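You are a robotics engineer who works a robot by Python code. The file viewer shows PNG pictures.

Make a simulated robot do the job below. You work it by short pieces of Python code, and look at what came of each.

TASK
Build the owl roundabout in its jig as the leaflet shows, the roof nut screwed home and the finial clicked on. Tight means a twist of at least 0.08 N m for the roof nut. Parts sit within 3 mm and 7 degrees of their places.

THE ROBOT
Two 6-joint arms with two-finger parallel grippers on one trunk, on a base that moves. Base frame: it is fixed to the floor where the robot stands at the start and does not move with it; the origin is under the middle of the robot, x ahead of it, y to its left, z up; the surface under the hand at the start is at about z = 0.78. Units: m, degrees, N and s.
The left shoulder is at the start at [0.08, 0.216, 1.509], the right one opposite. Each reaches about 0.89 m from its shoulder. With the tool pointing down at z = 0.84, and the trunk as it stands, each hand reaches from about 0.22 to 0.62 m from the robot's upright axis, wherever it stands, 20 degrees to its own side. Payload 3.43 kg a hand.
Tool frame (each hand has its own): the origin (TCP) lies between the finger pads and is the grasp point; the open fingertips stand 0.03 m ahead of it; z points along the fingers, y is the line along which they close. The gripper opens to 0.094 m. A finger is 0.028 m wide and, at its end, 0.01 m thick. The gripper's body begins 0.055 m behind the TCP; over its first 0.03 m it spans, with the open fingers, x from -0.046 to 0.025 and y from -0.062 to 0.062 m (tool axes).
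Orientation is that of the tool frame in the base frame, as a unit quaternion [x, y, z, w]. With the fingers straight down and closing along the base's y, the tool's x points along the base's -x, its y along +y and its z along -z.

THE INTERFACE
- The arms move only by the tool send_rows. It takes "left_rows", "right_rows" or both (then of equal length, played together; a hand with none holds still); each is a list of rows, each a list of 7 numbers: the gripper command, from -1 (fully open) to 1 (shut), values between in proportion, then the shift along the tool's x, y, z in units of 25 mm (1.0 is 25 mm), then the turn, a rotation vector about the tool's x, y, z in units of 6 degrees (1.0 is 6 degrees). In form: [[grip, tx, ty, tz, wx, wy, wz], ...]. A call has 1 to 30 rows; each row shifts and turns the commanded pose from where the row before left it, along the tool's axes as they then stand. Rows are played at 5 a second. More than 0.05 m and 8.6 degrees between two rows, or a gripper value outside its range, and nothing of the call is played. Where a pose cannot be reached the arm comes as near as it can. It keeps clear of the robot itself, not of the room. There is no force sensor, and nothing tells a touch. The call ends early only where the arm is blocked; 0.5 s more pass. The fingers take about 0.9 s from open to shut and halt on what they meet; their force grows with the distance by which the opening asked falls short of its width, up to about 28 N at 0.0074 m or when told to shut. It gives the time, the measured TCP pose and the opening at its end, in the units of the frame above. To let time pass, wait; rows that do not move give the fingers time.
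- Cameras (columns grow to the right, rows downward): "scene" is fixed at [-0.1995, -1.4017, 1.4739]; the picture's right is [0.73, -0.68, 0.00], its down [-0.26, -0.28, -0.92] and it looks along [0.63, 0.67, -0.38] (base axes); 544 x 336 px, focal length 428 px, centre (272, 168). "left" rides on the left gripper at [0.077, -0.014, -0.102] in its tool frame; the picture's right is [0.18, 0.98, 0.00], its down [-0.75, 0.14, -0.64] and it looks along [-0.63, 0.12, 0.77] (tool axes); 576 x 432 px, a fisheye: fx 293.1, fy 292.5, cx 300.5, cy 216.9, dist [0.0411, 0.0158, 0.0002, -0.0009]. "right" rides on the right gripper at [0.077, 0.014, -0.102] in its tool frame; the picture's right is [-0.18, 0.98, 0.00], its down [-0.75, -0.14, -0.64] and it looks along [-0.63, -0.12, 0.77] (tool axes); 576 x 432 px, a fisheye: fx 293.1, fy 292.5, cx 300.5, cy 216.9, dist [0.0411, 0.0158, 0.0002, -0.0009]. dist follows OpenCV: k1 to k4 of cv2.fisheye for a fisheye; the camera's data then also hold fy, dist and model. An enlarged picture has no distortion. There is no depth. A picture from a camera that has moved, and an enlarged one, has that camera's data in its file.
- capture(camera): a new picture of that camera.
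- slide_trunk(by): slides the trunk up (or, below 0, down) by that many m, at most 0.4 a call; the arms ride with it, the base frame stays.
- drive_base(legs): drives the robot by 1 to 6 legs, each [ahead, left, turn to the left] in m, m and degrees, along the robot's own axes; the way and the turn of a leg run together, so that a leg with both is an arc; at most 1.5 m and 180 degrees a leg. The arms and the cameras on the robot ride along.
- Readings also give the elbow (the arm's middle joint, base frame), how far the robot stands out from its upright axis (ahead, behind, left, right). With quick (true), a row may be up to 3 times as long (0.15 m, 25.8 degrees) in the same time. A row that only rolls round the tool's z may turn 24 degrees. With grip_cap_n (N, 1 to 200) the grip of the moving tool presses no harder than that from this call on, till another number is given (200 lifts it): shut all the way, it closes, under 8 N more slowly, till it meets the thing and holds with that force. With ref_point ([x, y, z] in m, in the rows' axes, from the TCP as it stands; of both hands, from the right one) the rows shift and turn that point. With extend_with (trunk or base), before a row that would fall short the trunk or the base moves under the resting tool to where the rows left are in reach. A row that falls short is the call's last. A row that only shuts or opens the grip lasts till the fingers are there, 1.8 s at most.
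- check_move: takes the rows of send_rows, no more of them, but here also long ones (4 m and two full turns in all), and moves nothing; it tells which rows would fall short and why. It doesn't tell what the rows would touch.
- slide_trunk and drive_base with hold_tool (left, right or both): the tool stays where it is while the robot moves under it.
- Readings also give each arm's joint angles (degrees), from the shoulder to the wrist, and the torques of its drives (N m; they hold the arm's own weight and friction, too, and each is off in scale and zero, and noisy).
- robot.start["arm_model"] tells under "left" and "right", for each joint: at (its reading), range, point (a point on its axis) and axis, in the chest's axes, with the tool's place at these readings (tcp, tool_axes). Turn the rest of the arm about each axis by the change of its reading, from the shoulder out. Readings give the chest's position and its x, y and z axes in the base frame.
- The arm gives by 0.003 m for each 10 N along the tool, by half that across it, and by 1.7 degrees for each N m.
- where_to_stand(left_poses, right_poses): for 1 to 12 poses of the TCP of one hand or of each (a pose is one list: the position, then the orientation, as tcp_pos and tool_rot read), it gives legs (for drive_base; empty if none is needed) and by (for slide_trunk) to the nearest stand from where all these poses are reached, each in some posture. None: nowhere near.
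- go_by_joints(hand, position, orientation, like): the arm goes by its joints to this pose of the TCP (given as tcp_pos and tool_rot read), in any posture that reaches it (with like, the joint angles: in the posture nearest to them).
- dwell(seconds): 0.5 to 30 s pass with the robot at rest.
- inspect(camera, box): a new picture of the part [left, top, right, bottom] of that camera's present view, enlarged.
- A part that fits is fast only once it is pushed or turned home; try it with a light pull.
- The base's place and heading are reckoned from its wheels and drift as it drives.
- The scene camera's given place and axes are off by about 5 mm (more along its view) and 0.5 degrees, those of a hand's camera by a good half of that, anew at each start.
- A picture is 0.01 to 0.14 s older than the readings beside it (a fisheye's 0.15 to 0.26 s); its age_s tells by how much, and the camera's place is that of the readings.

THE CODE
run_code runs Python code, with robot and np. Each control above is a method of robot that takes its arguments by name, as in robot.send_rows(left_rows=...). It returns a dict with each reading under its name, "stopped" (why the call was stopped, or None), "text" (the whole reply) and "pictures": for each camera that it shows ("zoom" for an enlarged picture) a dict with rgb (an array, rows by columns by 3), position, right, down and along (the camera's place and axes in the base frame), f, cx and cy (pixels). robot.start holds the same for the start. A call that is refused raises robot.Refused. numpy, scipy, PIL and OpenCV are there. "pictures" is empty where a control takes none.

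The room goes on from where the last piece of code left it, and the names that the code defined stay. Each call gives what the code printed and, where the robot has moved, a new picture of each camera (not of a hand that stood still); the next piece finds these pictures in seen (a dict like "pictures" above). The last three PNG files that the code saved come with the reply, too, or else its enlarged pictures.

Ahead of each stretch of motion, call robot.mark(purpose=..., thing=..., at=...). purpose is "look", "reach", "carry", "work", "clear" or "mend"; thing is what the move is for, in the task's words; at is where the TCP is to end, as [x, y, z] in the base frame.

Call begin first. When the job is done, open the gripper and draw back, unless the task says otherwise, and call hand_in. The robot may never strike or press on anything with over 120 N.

Request:
begin()

```text
The code runs in /workdir/runs/start0.
t: 0.0
left_tcp_pos: [0.4845, 0.137, 1.059]
left_tool_rot: [0.001, 1.0, 0.0, 0.002]
left_opening: 0.0943
left_joint angles: [-11.1, 11.3, 0.0, 104.1, 0.0, -115.2, 11.1]
left_joint torques: [-0.23, 8.41, 0.11, 4.83, 0.02, -0.09, -0.05]
left_elbow: [0.1844, 0.1942, 1.1619]
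right_tcp_pos: [0.5561, -0.3481, 1.0058]
right_tool_rot: [0.0, 1.0, 0.001, 0.0]
right_opening: 0.0941
right_joint angles: [15.5, 22.8, 0.0, 77.8, 0.0, -100.6, -15.5]
right_joint torques: [-0.66, 21.11, -0.08, 5.96, -0.08, -0.14, 0.02]
right_elbow: [0.2498, -0.2624, 1.1876]
trunk travel left (down, up): [-0.84, 0.0]
robot x, y, heading: [-0.0017, 0.0, 0.1]
stands out: [0.602, 0.332, 0.304, 0.41]
chest position: [0.0012, -0.0002, 1.5085]
chest axes: [[1.0, 0.0, -0.0002], [0.0, 1.0, 0.0], [0.0002, 0.0, 1.0]]
at 0 s; pictures: scene, right, left
```

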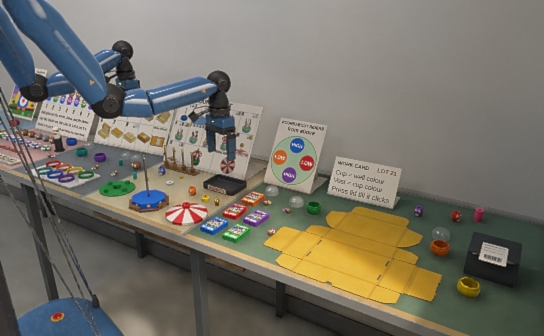

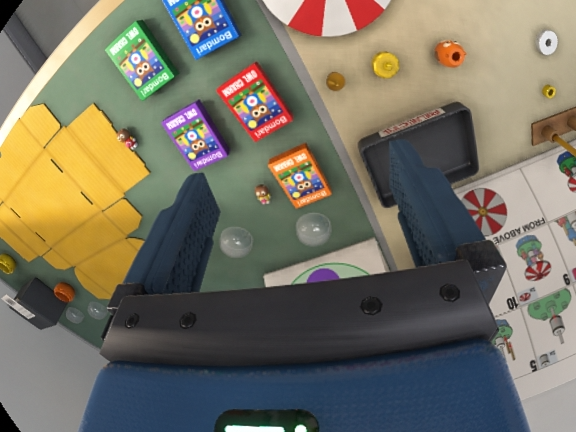

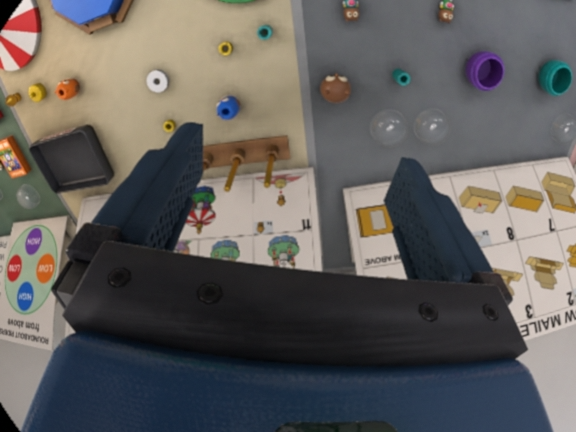

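```python
print(robot.start.keys())
print(robot.start['arm_model'])
for k,v in robot.start['pictures'].items():
    print(k,{a:b for a,b in v.items() if a!='rgb'})
r=robot.inspect(camera='scene',box=[160,95,270,185])
r=robot.inspect(camera='scene',box=[90,150,240,240])
r=robot.inspect(camera='scene',box=[255,110,345,200])
```

```text
dict_keys(['stopped', 'text', 't', 'left_tcp_pos', 'left_tool_rot', 'left_opening', 'left_joint angles', 'left_joint torques', 'left_elbow', 'right_tcp_pos', 'right_tool_rot', 'right_opening', 'right_joint angles', 'right_joint torques', 'right_elbow', 'trunk travel left (down, up)', 'robot x, y, heading', 'stands out', 'chest position', 'chest axes', 'pictures', 'arm_model'])
{'left': {'at': [-11.06, 11.33, 0.0, 104.06, 0.0, -115.17, 11.06], 'range': [[-107.0, 107.0], [-66.0, 124.0], [0.0, 0.0], [2.0, 147.0], [-164.0, 164.0], [-115.0, 115.0], [-172.0, 172.0]], 'point': [[0.0796, 0.2157, 0.1021], [0.0796, 0.2157, 0.0002], [0.1006, 0.2116, -0.1064], [0.1852, 0.1951, -0.3479], [0.2909, 0.1744, -0.3377], [0.4823, 0.137, -0.2451], [0.4826, 0.137, -0.3151]], 'axis': [[-0.0002, 0.0, 1.0], [-0.1918, -0.9814, 0.0], [0.0, 0.0, 0.0], [-0.1918, -0.9814, 0.0], [-0.8866, 0.1732, -0.429], [-0.1918, -0.9814, 0.0], [-0.004, 0.0007, 1.0]], 'slides': [False, False, False, False, False, False, False], 'tcp': [0.4831, 0.1369, -0.4501], 'tool_axes': [[-1.0, 0.0, -0.004], [0.0, 1.0, -0.0007], [0.004, -0.0007, -1.0]]}, 'right': {'at': [15.53, 22.77, 0.0, 77.79, -0.01, -100.56, -15.53], 'range': [[-107.0, 107.0], [-66.0, 124.0], [0.0, 0.0], [2.0, 147.0], [-164.0, 164.0], [-115.0, 115.0], [-172.0, 172.0]], 'point': [[0.0796, -0.2156, 0.1021], [0.0796, -0.2156, 0.0002], [0.1202, -0.2268, -0.1], [0.2477, -0.2623, -0.3196], [0.3505, -0.2908, -0.3373], [0.555, -0.3477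, -0.2977], [0.555, -0.3477, -0.3677]], 'axis': [[0.0002, 0.0, -1.0], [-0.2678, -0.9635, 0.0], [0.0, 0.0, 0.0], [-0.2678, -0.9635, 0.0], [0.9471, -0.2633, 0.1834], [-0.2678, -0.9635, 0.0001], [0.0002, -0.0001, -1.0]], 'slides': [False, False, False, False, False, False, False], 'tcp': [0.5551, -0.3477, -0.5027], 'tool_axes': [[-1.0, 0.0, -0.0002], [0.0, 1.0, -0.0001], [0.0002, -0.0001, -1.0]]}}
scene {'position': array([-0.1995, -1.4017,  1.4739]), 'right': array([ 0.7311, -0.6823,  0.    ]), 'down': array([-0.2625, -0.2813, -0.923 ]), 'along': array([ 0.6297,  0.6748, -0.3848]), 'f': 427.5, 'cx': 272.0, 'cy': 168.0, 'age_s': 0.055}
right {'position': array([ 0.4774, -0.3325,  1.1067]), 'right': array([0.1839, 0.9829, 0.001 ]), 'down': array([ 0.7535, -0.1416,  0.642 ]), 'along': array([ 0.6312, -0.1173, -0.7667]), 'f': 293.1, 'cx': 300.5, 'cy': 216.9, 'fy': 292.5, 'dist': array([ 0.0411,  0.0158,  0.0002, -0.0009]), 'model': 'fisheye', 'age_s': 0.166}
left {'position': array([0.4064, 0.1232, 1.1599]), 'right': array([-0.1841,  0.9829, -0.0015]), 'down': array([0.7509, 0.1416, 0.645 ]), 'along': array([ 0.6342,  0.1176, -0.7641]), 'f': 293.1, 'cx': 300.5, 'cy': 216.9, 'fy': 292.5, 'dist': array([ 0.0411,  0.0158,  0.0002, -0.0009]), 'model': 'fisheye', 'age_s': 0.169}
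at 0 s; pictures: 002_zoom.png, 003_zoom.png, 004_zoom.png
```

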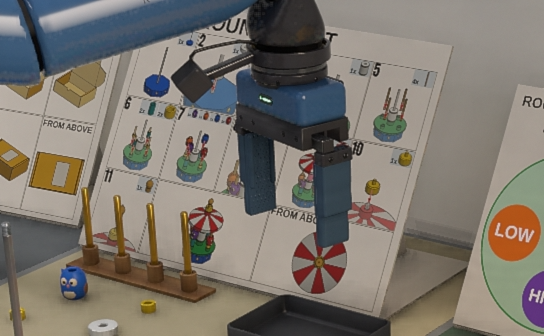

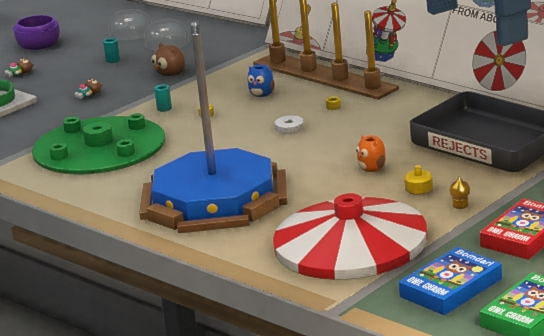

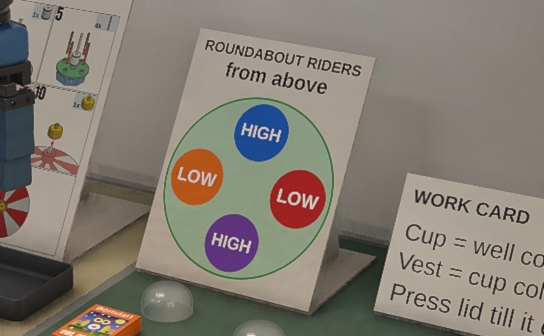

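```python
from PIL import Image
import cv2
def save(p,name,scale=1,rot=0):
    im=Image.fromarray(p['rgb'] if isinstance(p,dict) else p)
    if rot: im=im.rotate(rot,expand=True)
    if scale!=1: im=im.resize((int(im.width*scale),int(im.height*scale)),Image.LANCZOS)
    im.save(name)
def zoom(cam,box,name=None,scale=1,rot=0):
    r=robot.inspect(camera=cam,box=box)
    p=r['pictures']['zoom']
    if name: save(p,name,scale,rot)
    return p
a=zoom('scene',[175,100,265,156],'a.png',2)
b=zoom('scene',[170,135,260,191],'b.png',2)
c=zoom('left',[160,150,340,285],'c.png',2,180)
print({k:v for k,v in c.items() if k!='rgb'})
```

```text
{'position': array([0.4064, 0.1232, 1.1599]), 'right': array([-0.1841,  0.9829, -0.0015]), 'down': array([0.7509, 0.1416, 0.645 ]), 'along': array([ 0.6342,  0.1176, -0.7641]), 'f': 872.9, 'cx': 455.7, 'cy': 285.9, 'age_s': 0.169}
at 0 s; pictures: a.png, b.png, c.png
```

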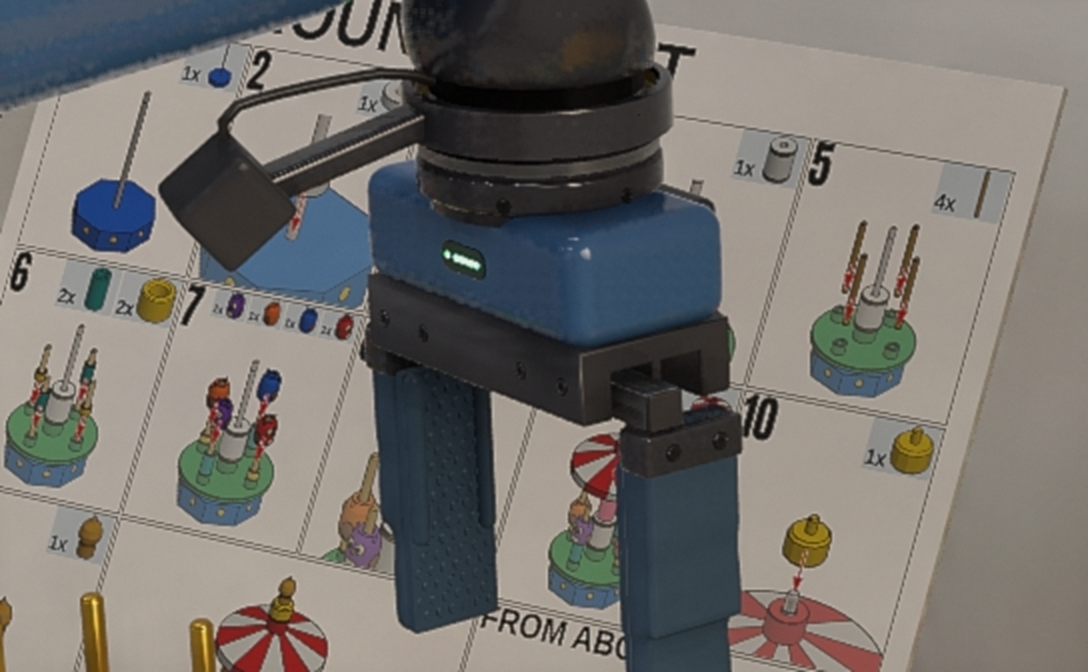

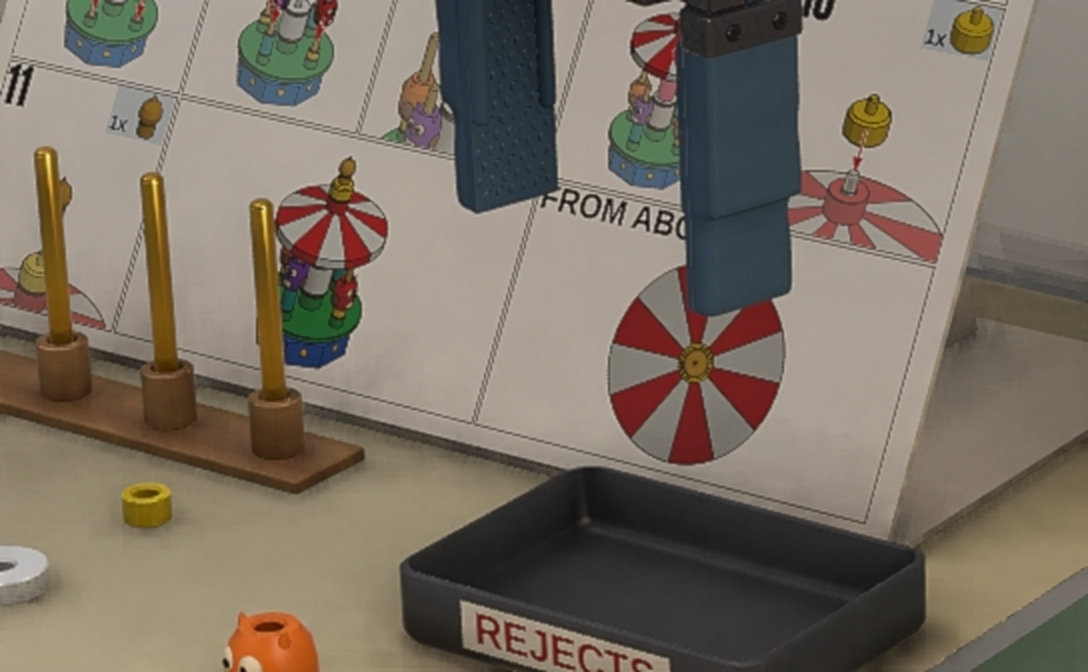

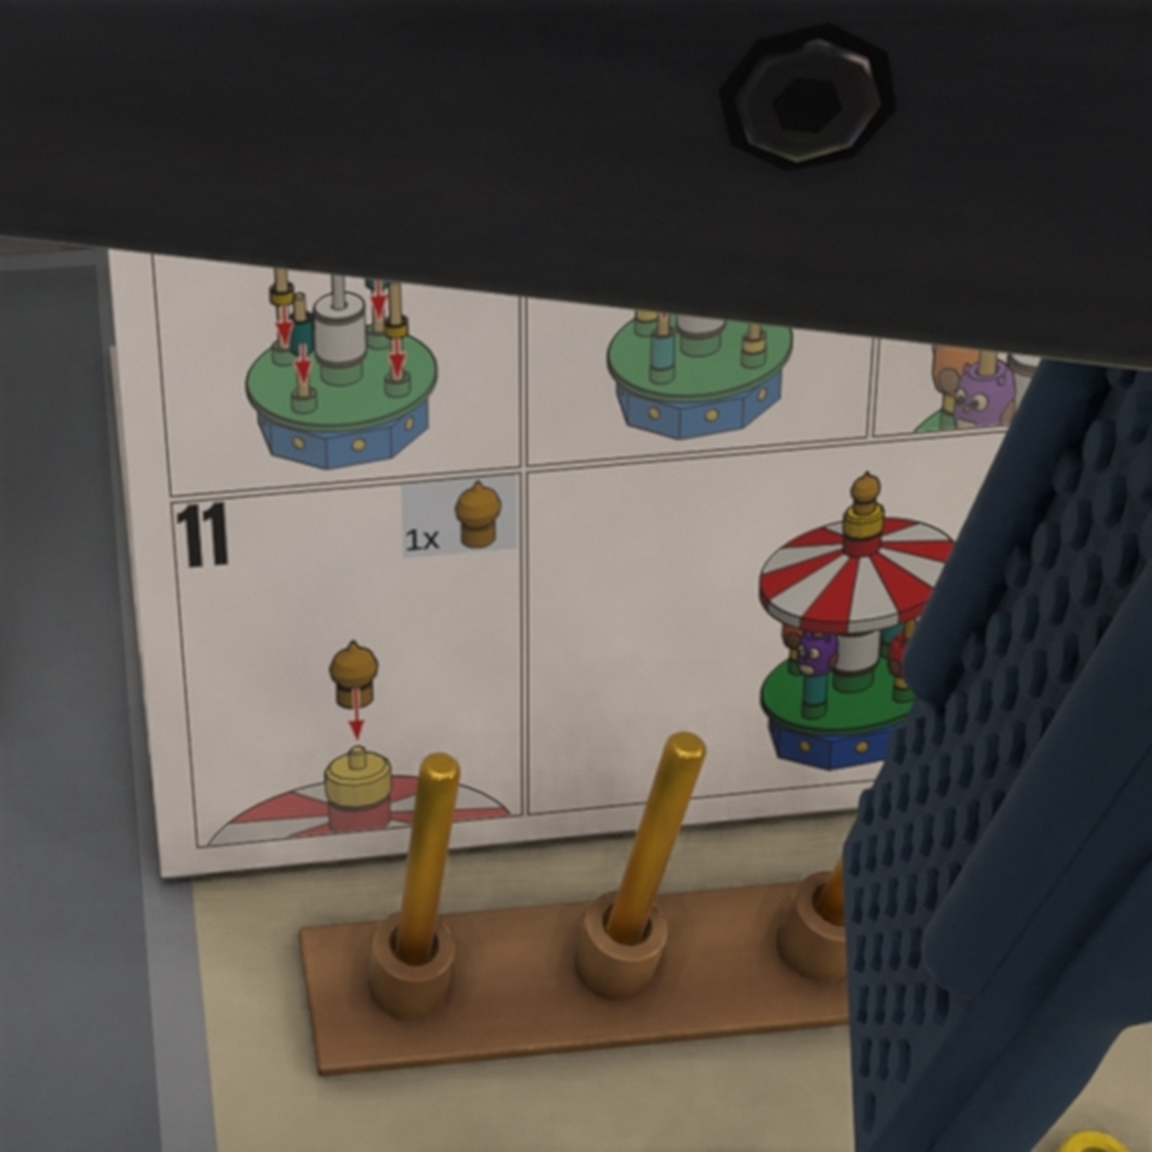

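```python
a=zoom('scene',[400,180,530,260],'a.png',2)
b=zoom('scene',[0,110,110,190],'b.png',2)
c=zoom('scene',[70,130,180,210],'c.png',2)
```

```text
at 0 s; pictures: a.png, b.png, c.png
```

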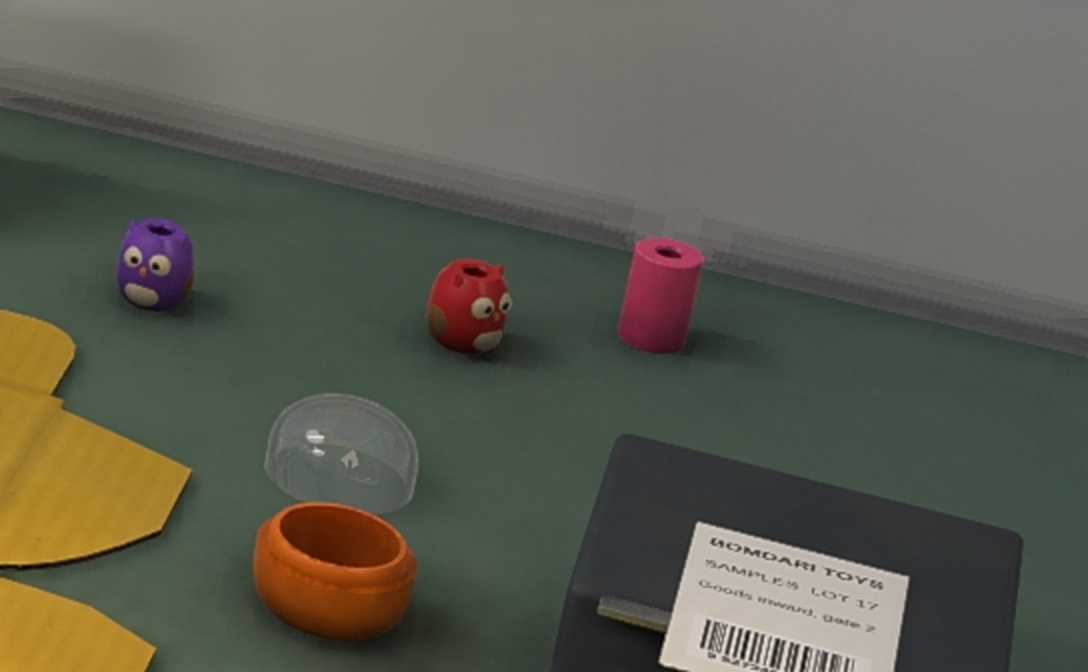

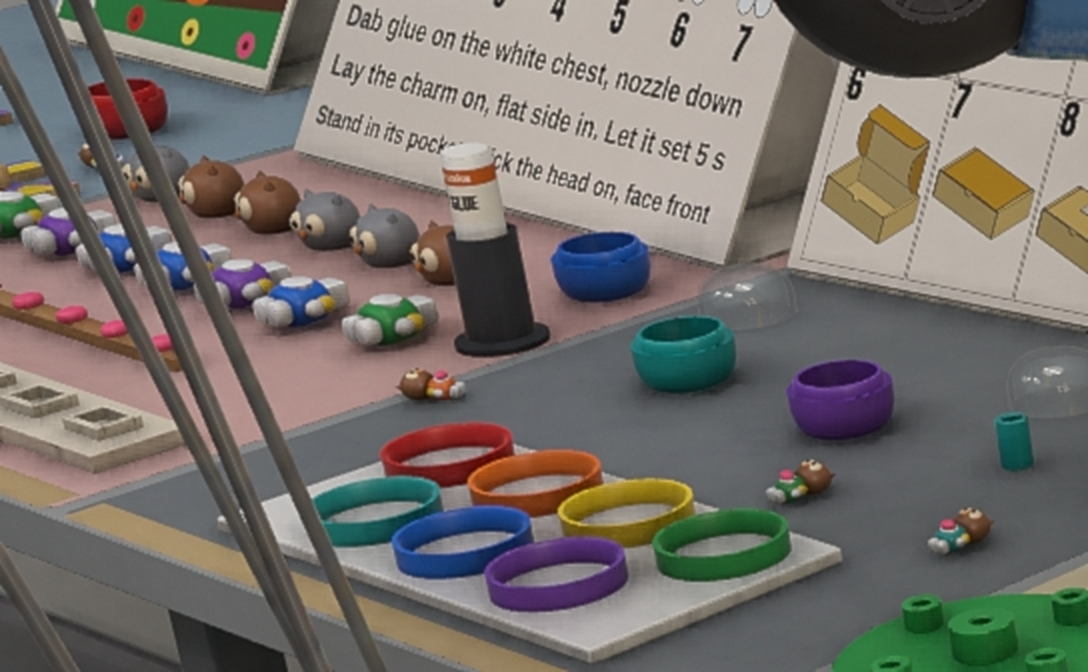

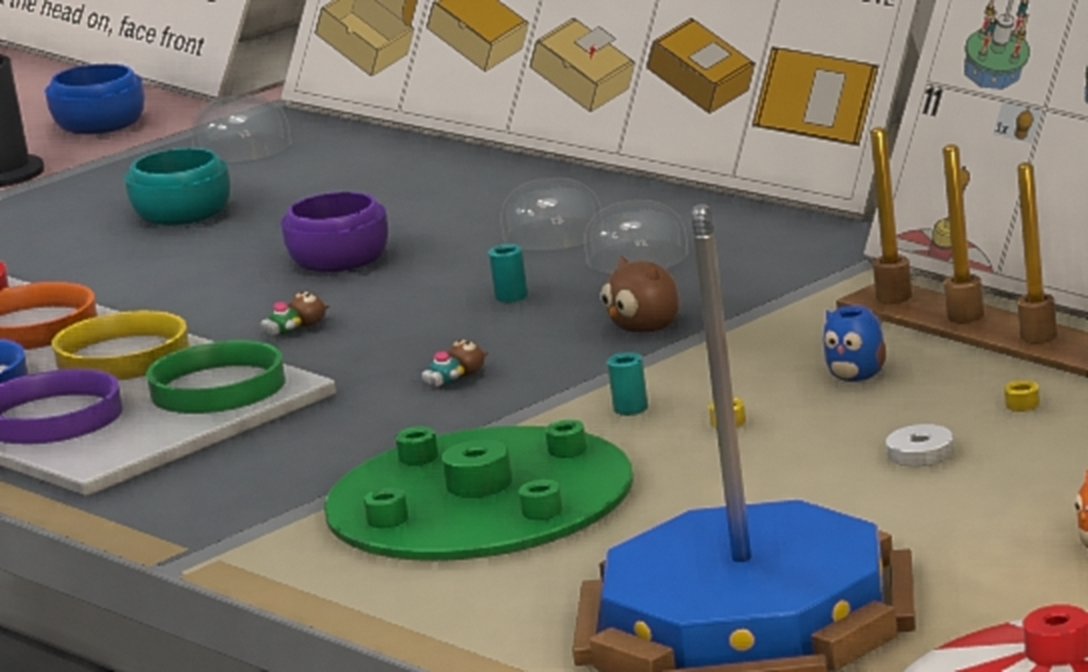

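```python
a=zoom('scene',[0,60,100,150],'a.png',2)
b=zoom('scene',[240,170,400,260],'b.png',2)
c=zoom('scene',[424,220,544,320],'c.png',2)
```

```text
at 0 s; pictures: a.png, b.png, c.png
```

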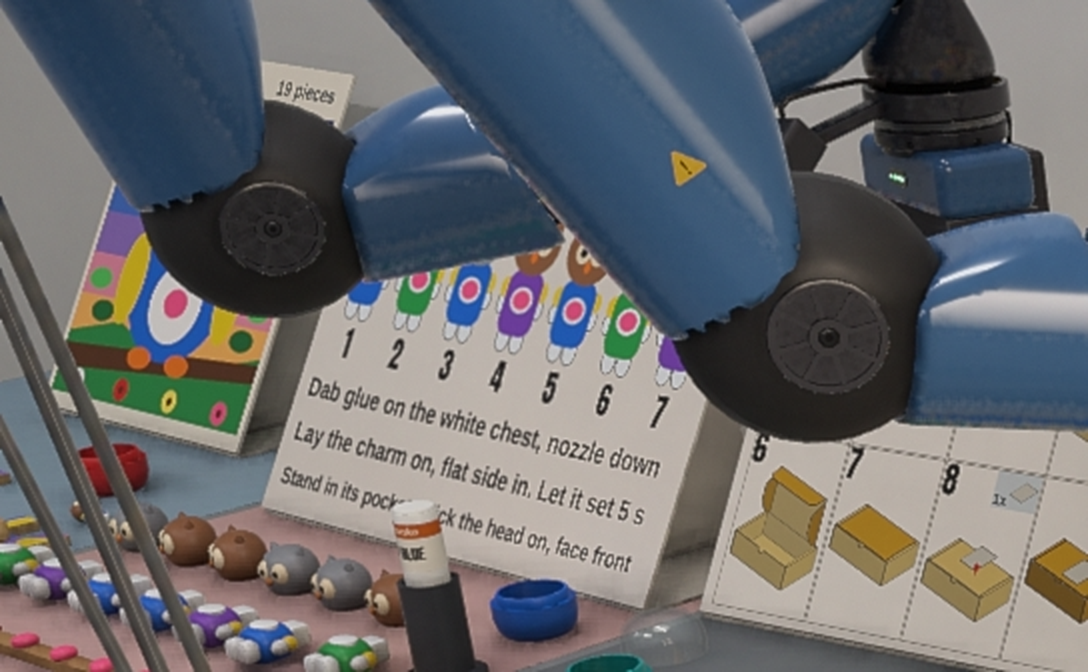

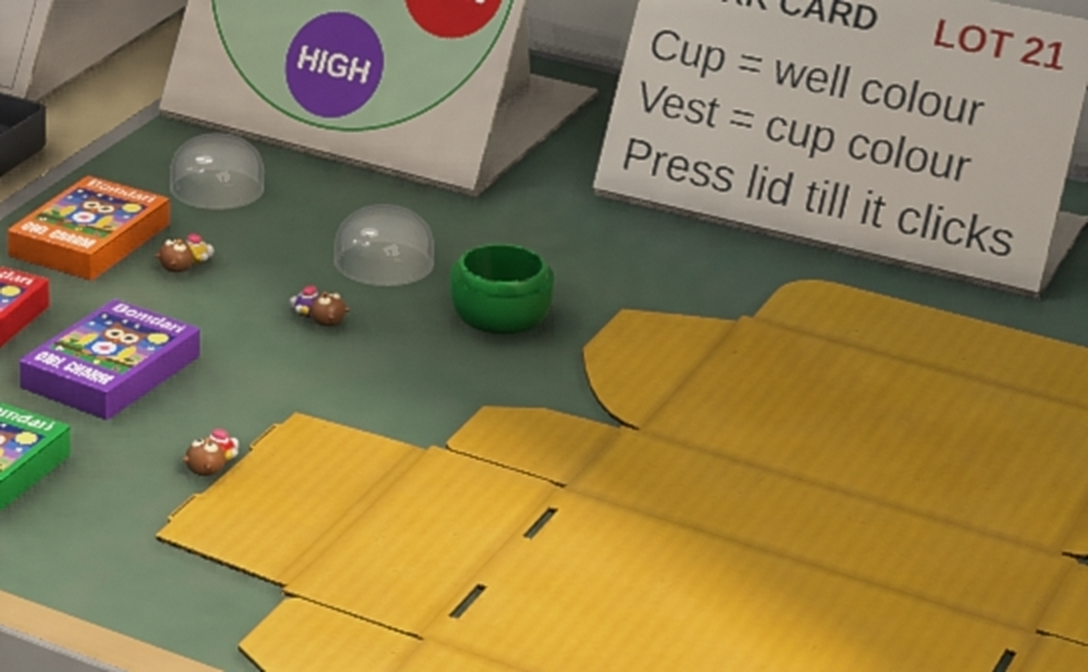

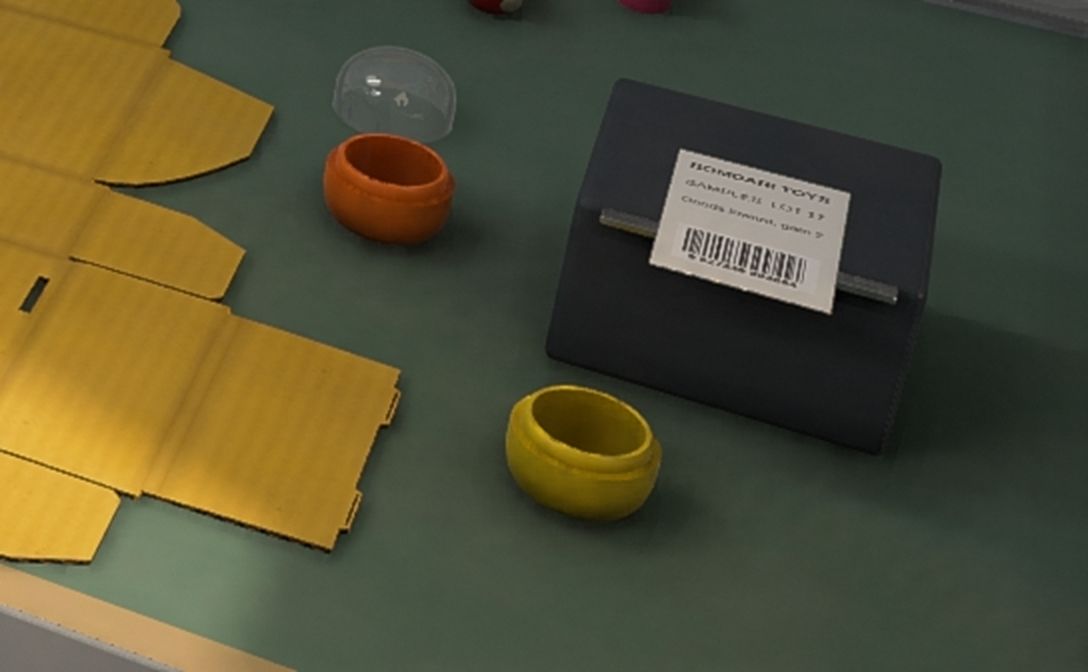

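```python
save(robot.start['pictures']['left'],'a.png',2,180)
save(robot.start['pictures']['right'],'b.png',2,180)
save(robot.start['pictures']['scene'],'c.png',3)
```

```text
at 0 s; pictures: a.png, b.png, c.png
```

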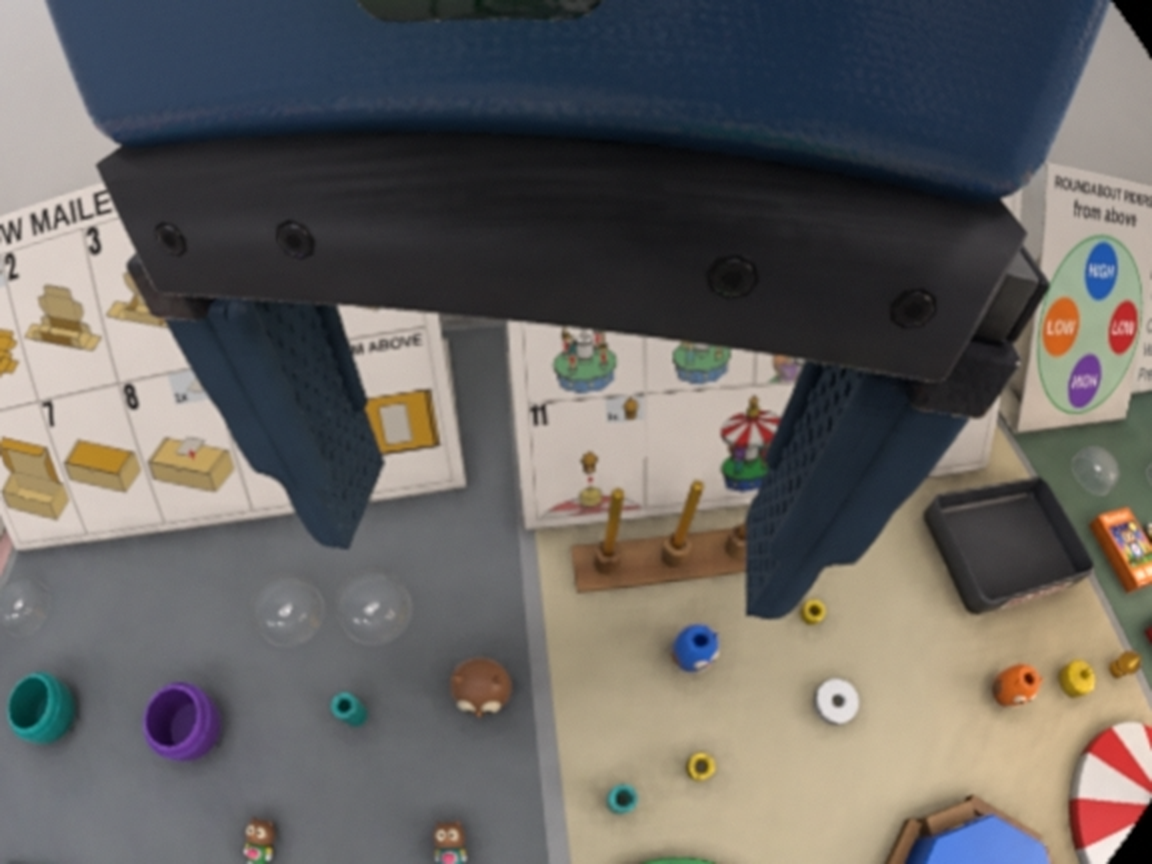

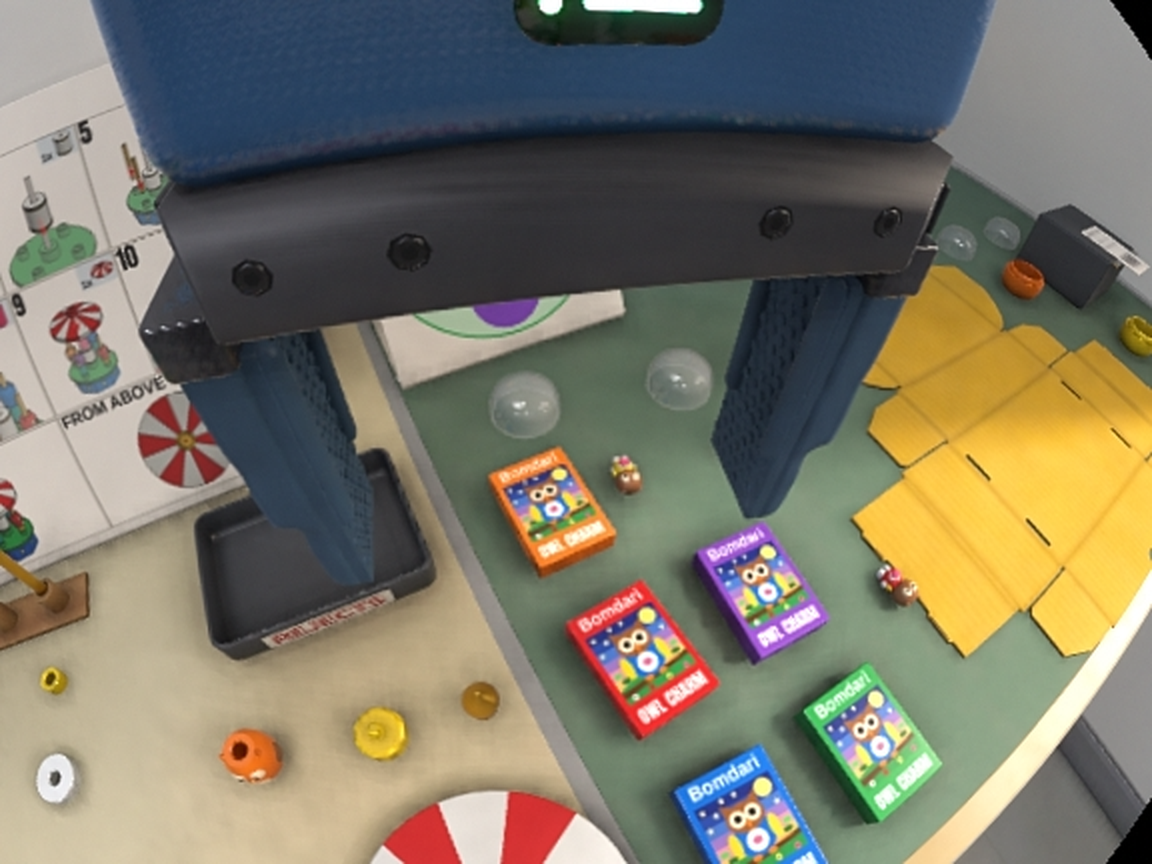

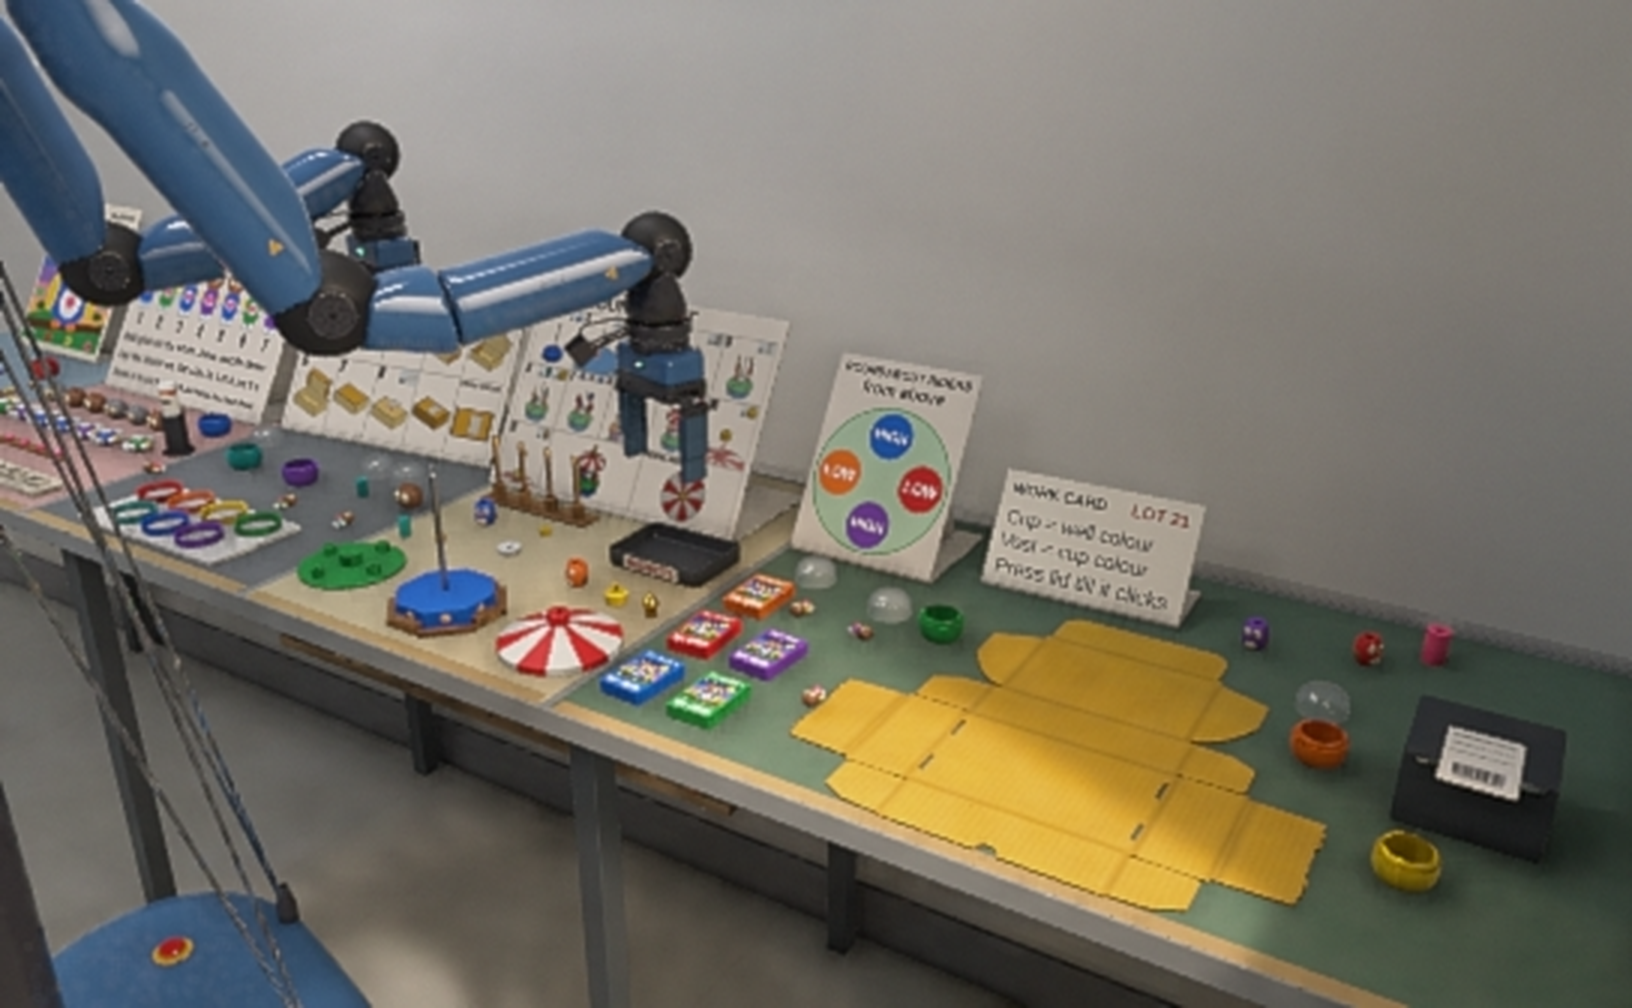

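```python
a=zoom('scene',[85,195,255,290],'a.png',2)
b=zoom('right',[0,240,130,350],'b.png',1.6,180)
c=zoom('right',[470,220,576,390],'c.png',1.6,180)
```

```text
at 0 s; pictures: a.png, b.png, c.png
```

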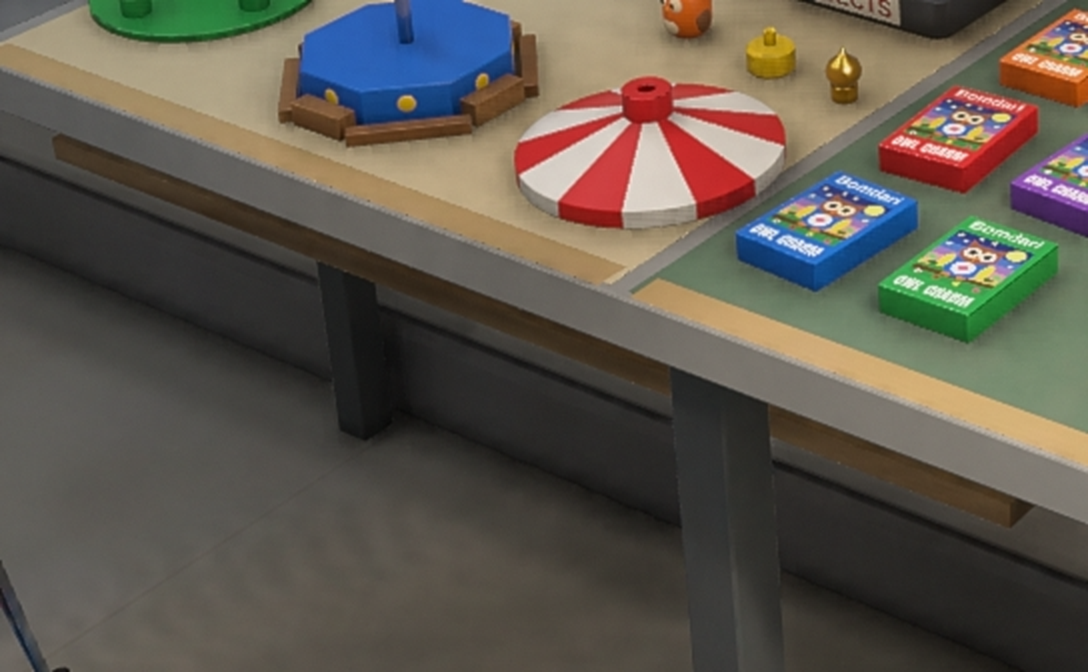

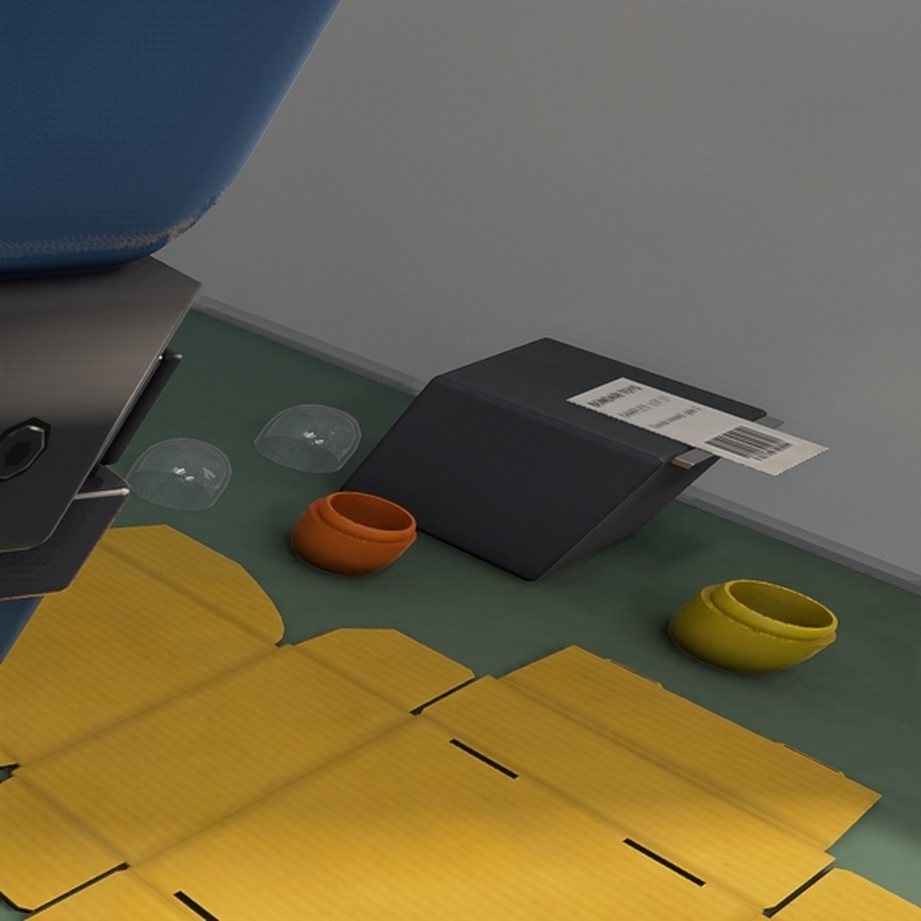

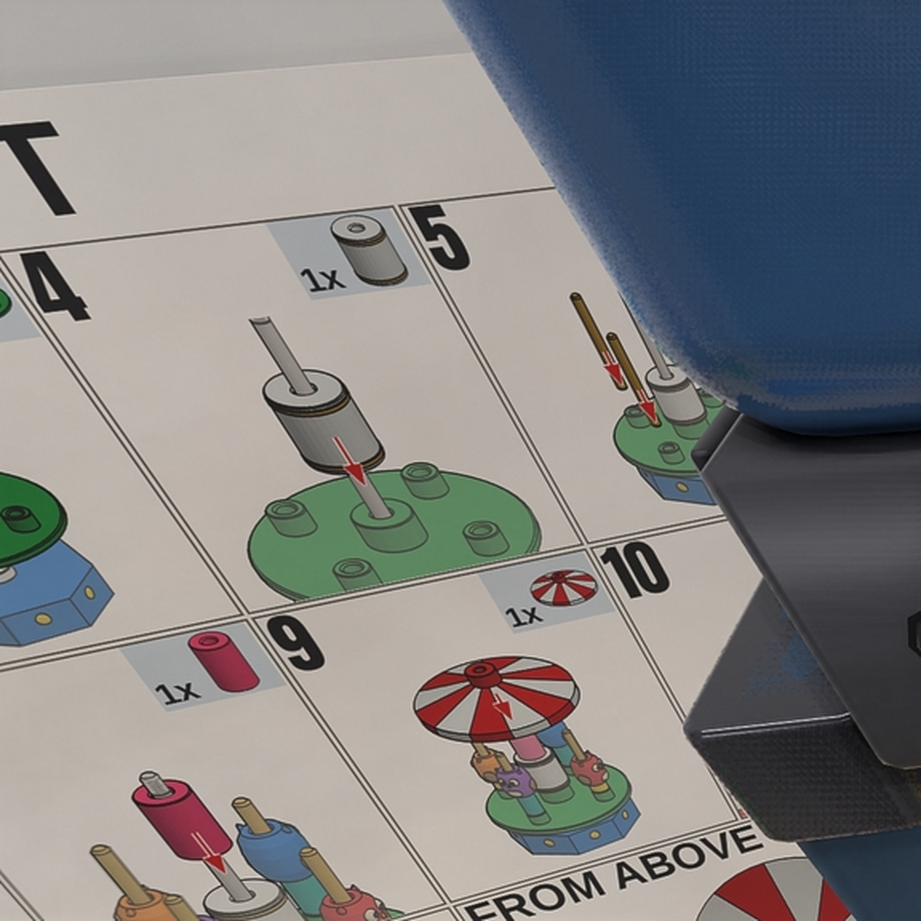

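```python
a=zoom('scene',[0,110,60,170],'a.png',2)
b=zoom('left',[460,40,576,200],'b.png',1.6,180)
c=zoom('left',[0,60,130,260],'c.png',1.6,180)
```

```text
at 0 s; pictures: a.png, b.png, c.png
```

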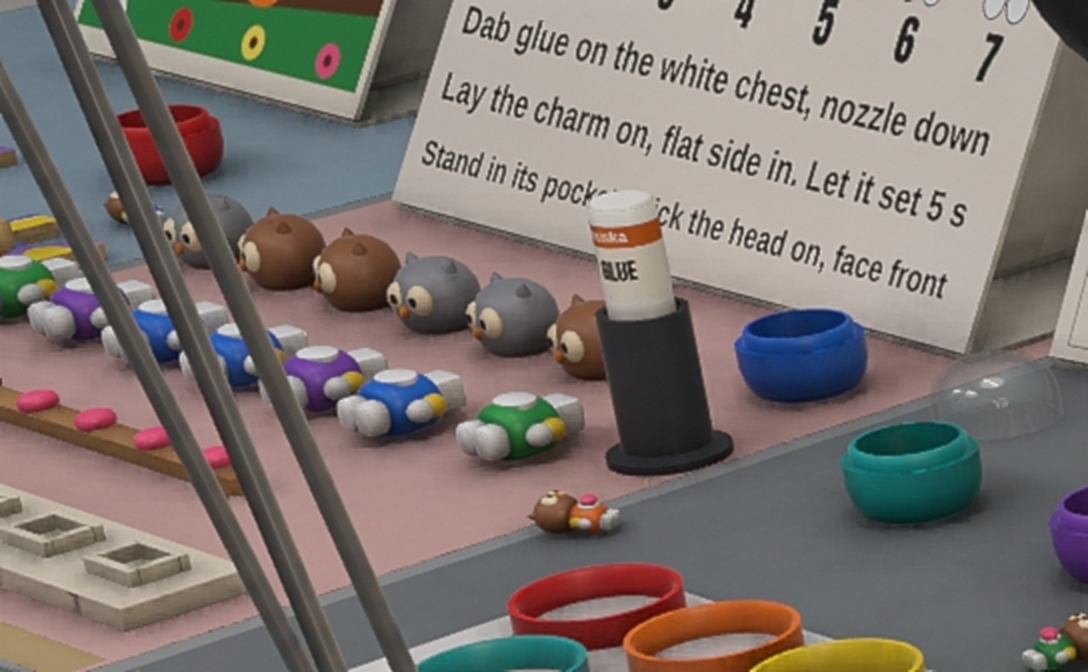

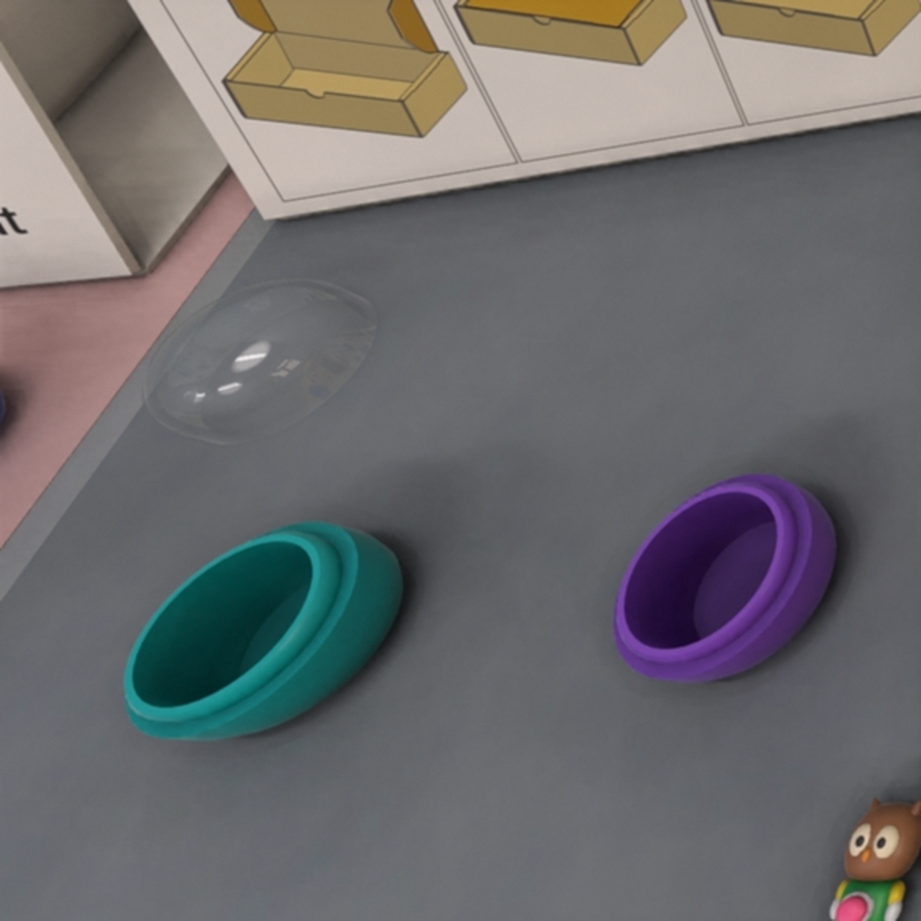

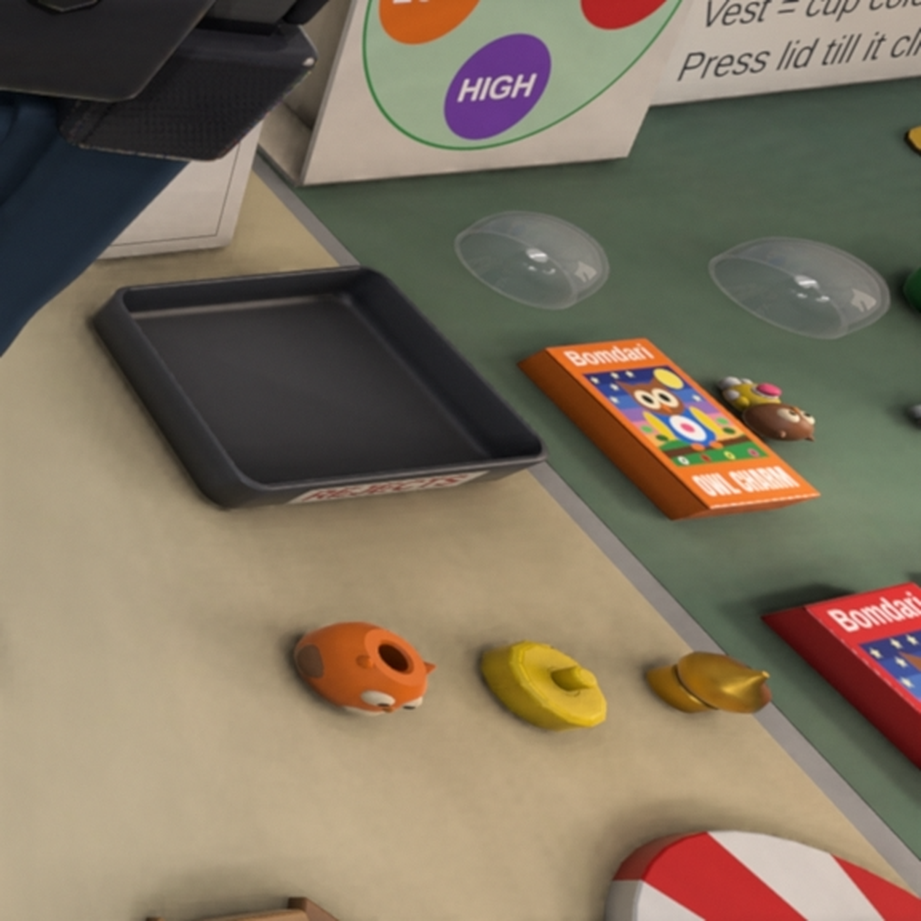

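```python
from scipy.spatial.transform import Rotation as Rot, Slerp
np.set_printoptions(precision=4,suppress=True)
def ray(p,u,v):
    if p.get('model')=='fisheye':
        K=np.array([[p['f'],0,p['cx']],[0,p['fy'],p['cy']],[0,0,1.]])
        xd=(u-p['cx'])/p['f']; yd=(v-p['cy'])/p['fy']; td=np.hypot(xd,yd); th=td
        k=p['dist']
        for i in range(20):
            f=th*(1+k[0]*th**2+k[1]*th**4+k[2]*th**6+k[3]*th**8)-td
            df=1+3*k[0]*th**2+5*k[1]*th**4+7*k[2]*th**6+9*k[3]*th**8
            th-=f/df
        s=np.sin(th)/max(td,1e-9)
        c=np.array([xd*s,yd*s,np.cos(th)])
    else:
        c=np.array([(u-p['cx'])/p['f'],(v-p['cy'])/p.get('fy',p['f']),1.])
    d=c[0]*np.array(p['right'])+c[1]*np.array(p['down'])+c[2]*np.array(p['along'])
    return np.array(p['position']),d/np.linalg.norm(d)
def onz(p,u,v,z):
    o,d=ray(p,u,v); return o+d*(z-o[2])/d[2]
def proj(p,X):
    X=np.atleast_2d(X)-np.array(p['position'])
    x=X@np.array(p['right']);y=X@np.array(p['down']);z=X@np.array(p['along'])
    if p.get('model')=='fisheye':
        r=np.hypot(x,y); th=np.arctan2(r,z);k=p['dist']
        td=th*(1+k[0]*th**2+k[1]*th**4+k[2]*th**6+k[3]*th**8)
        s=td/np.maximum(r,1e-9)
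        return np.stack([p['cx']+p['f']*x*s,p['cy']+p['fy']*y*s],-1)
    return np.stack([p['cx']+p['f']*x/z,p['cy']+p.get('fy',p['f'])*y/z],-1)
def tri(rays):
    A=np.zeros((3,3));b=np.zeros(3)
    for o,d in rays:
        M=np.eye(3)-np.outer(d,d);A+=M;b+=M@o
    X=np.linalg.solve(A,b)
    return X,[np.linalg.norm(np.cross(X-o,d)) for o,d in rays]
def plan(p,x0,x1,y0,y1,z,res=0.001):
    xs=np.arange(x1,x0,-res);ys=np.arange(y1,y0,-res)
    Y,X=np.meshgrid(ys,xs)
    P=np.stack([X.ravel(),Y.ravel(),np.full(X.size,z)],-1)
    uv=proj(p,P).reshape(X.shape+(2,)).astype(np.float32)
    return cv2.remap(p['rgb'],uv[...,0],uv[...,1],cv2.INTER_CUBIC)
S0=robot.start['pictures']
im=plan(S0['scene'],0.2,1.0,-1.4,1.4,0.78,0.002)
save(im,'a.png')
sc=S0['scene']
for n,(u,v) in dict(purple=(418.5,215),red=(456,220),pink=(478,220),jig=(149,203),plat=(117,189),roof=(186,216),teal1=(135,178),teal2=(121,165),washer=(169.5,183.5),orange=(192,195),nut=(205,200.5),fin=(216.5,204),blue=(161.5,174),y1=(182,178),edgeL=(0,167),edgeR=(445,335),wall=(540,222)).items():
    print(n,onz(sc,u,v,0.78))
```

```text
purple [ 1.0154 -0.8166  0.78  ]
red [ 1.0742 -0.9174  0.78  ]
pink [ 1.1268 -0.9664  0.78  ]
jig [ 0.4002 -0.1234  0.78  ]
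plat [0.3679 0.0637 0.78  ]
roof [ 0.4443 -0.2929  0.78  ]
teal1 [0.4652 0.1126 0.78  ]
teal2 [0.4852 0.2816 0.78  ]
washer [ 0.5386 -0.0277  0.78  ]
orange [ 0.5464 -0.1728  0.78  ]
nut [ 0.5557 -0.242   0.78  ]
fin [ 0.5696 -0.292   0.78  ]
blue [0.5629 0.0763 0.78  ]
y1 [ 0.6024 -0.0155  0.78  ]
edgeL [0.1    0.6105 0.78  ]
edgeR [ 0.5667 -1.1328  0.78  ]
wall [ 1.2604 -1.1089  0.78  ]
at 0 s; pictures: a.png
```

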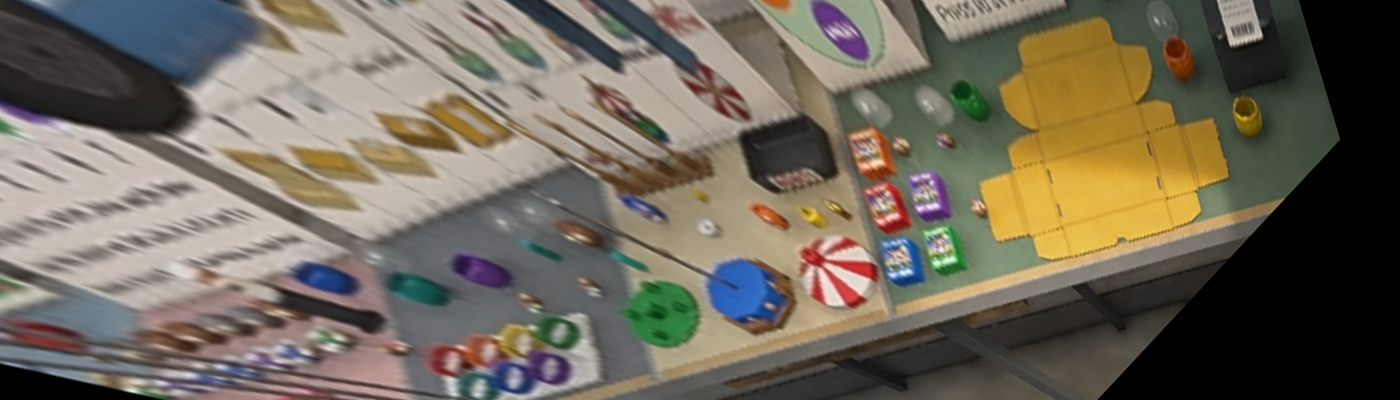

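```python
ims=[plan(S0[c],-0.2,1.5,-1.9,1.7,0.78,0.003) for c in ['scene','right','left']]
for i,im in enumerate(ims): save(im,'abc'[i]+'.png')
```

```text
at 0 s; pictures: a.png, b.png, c.png
```

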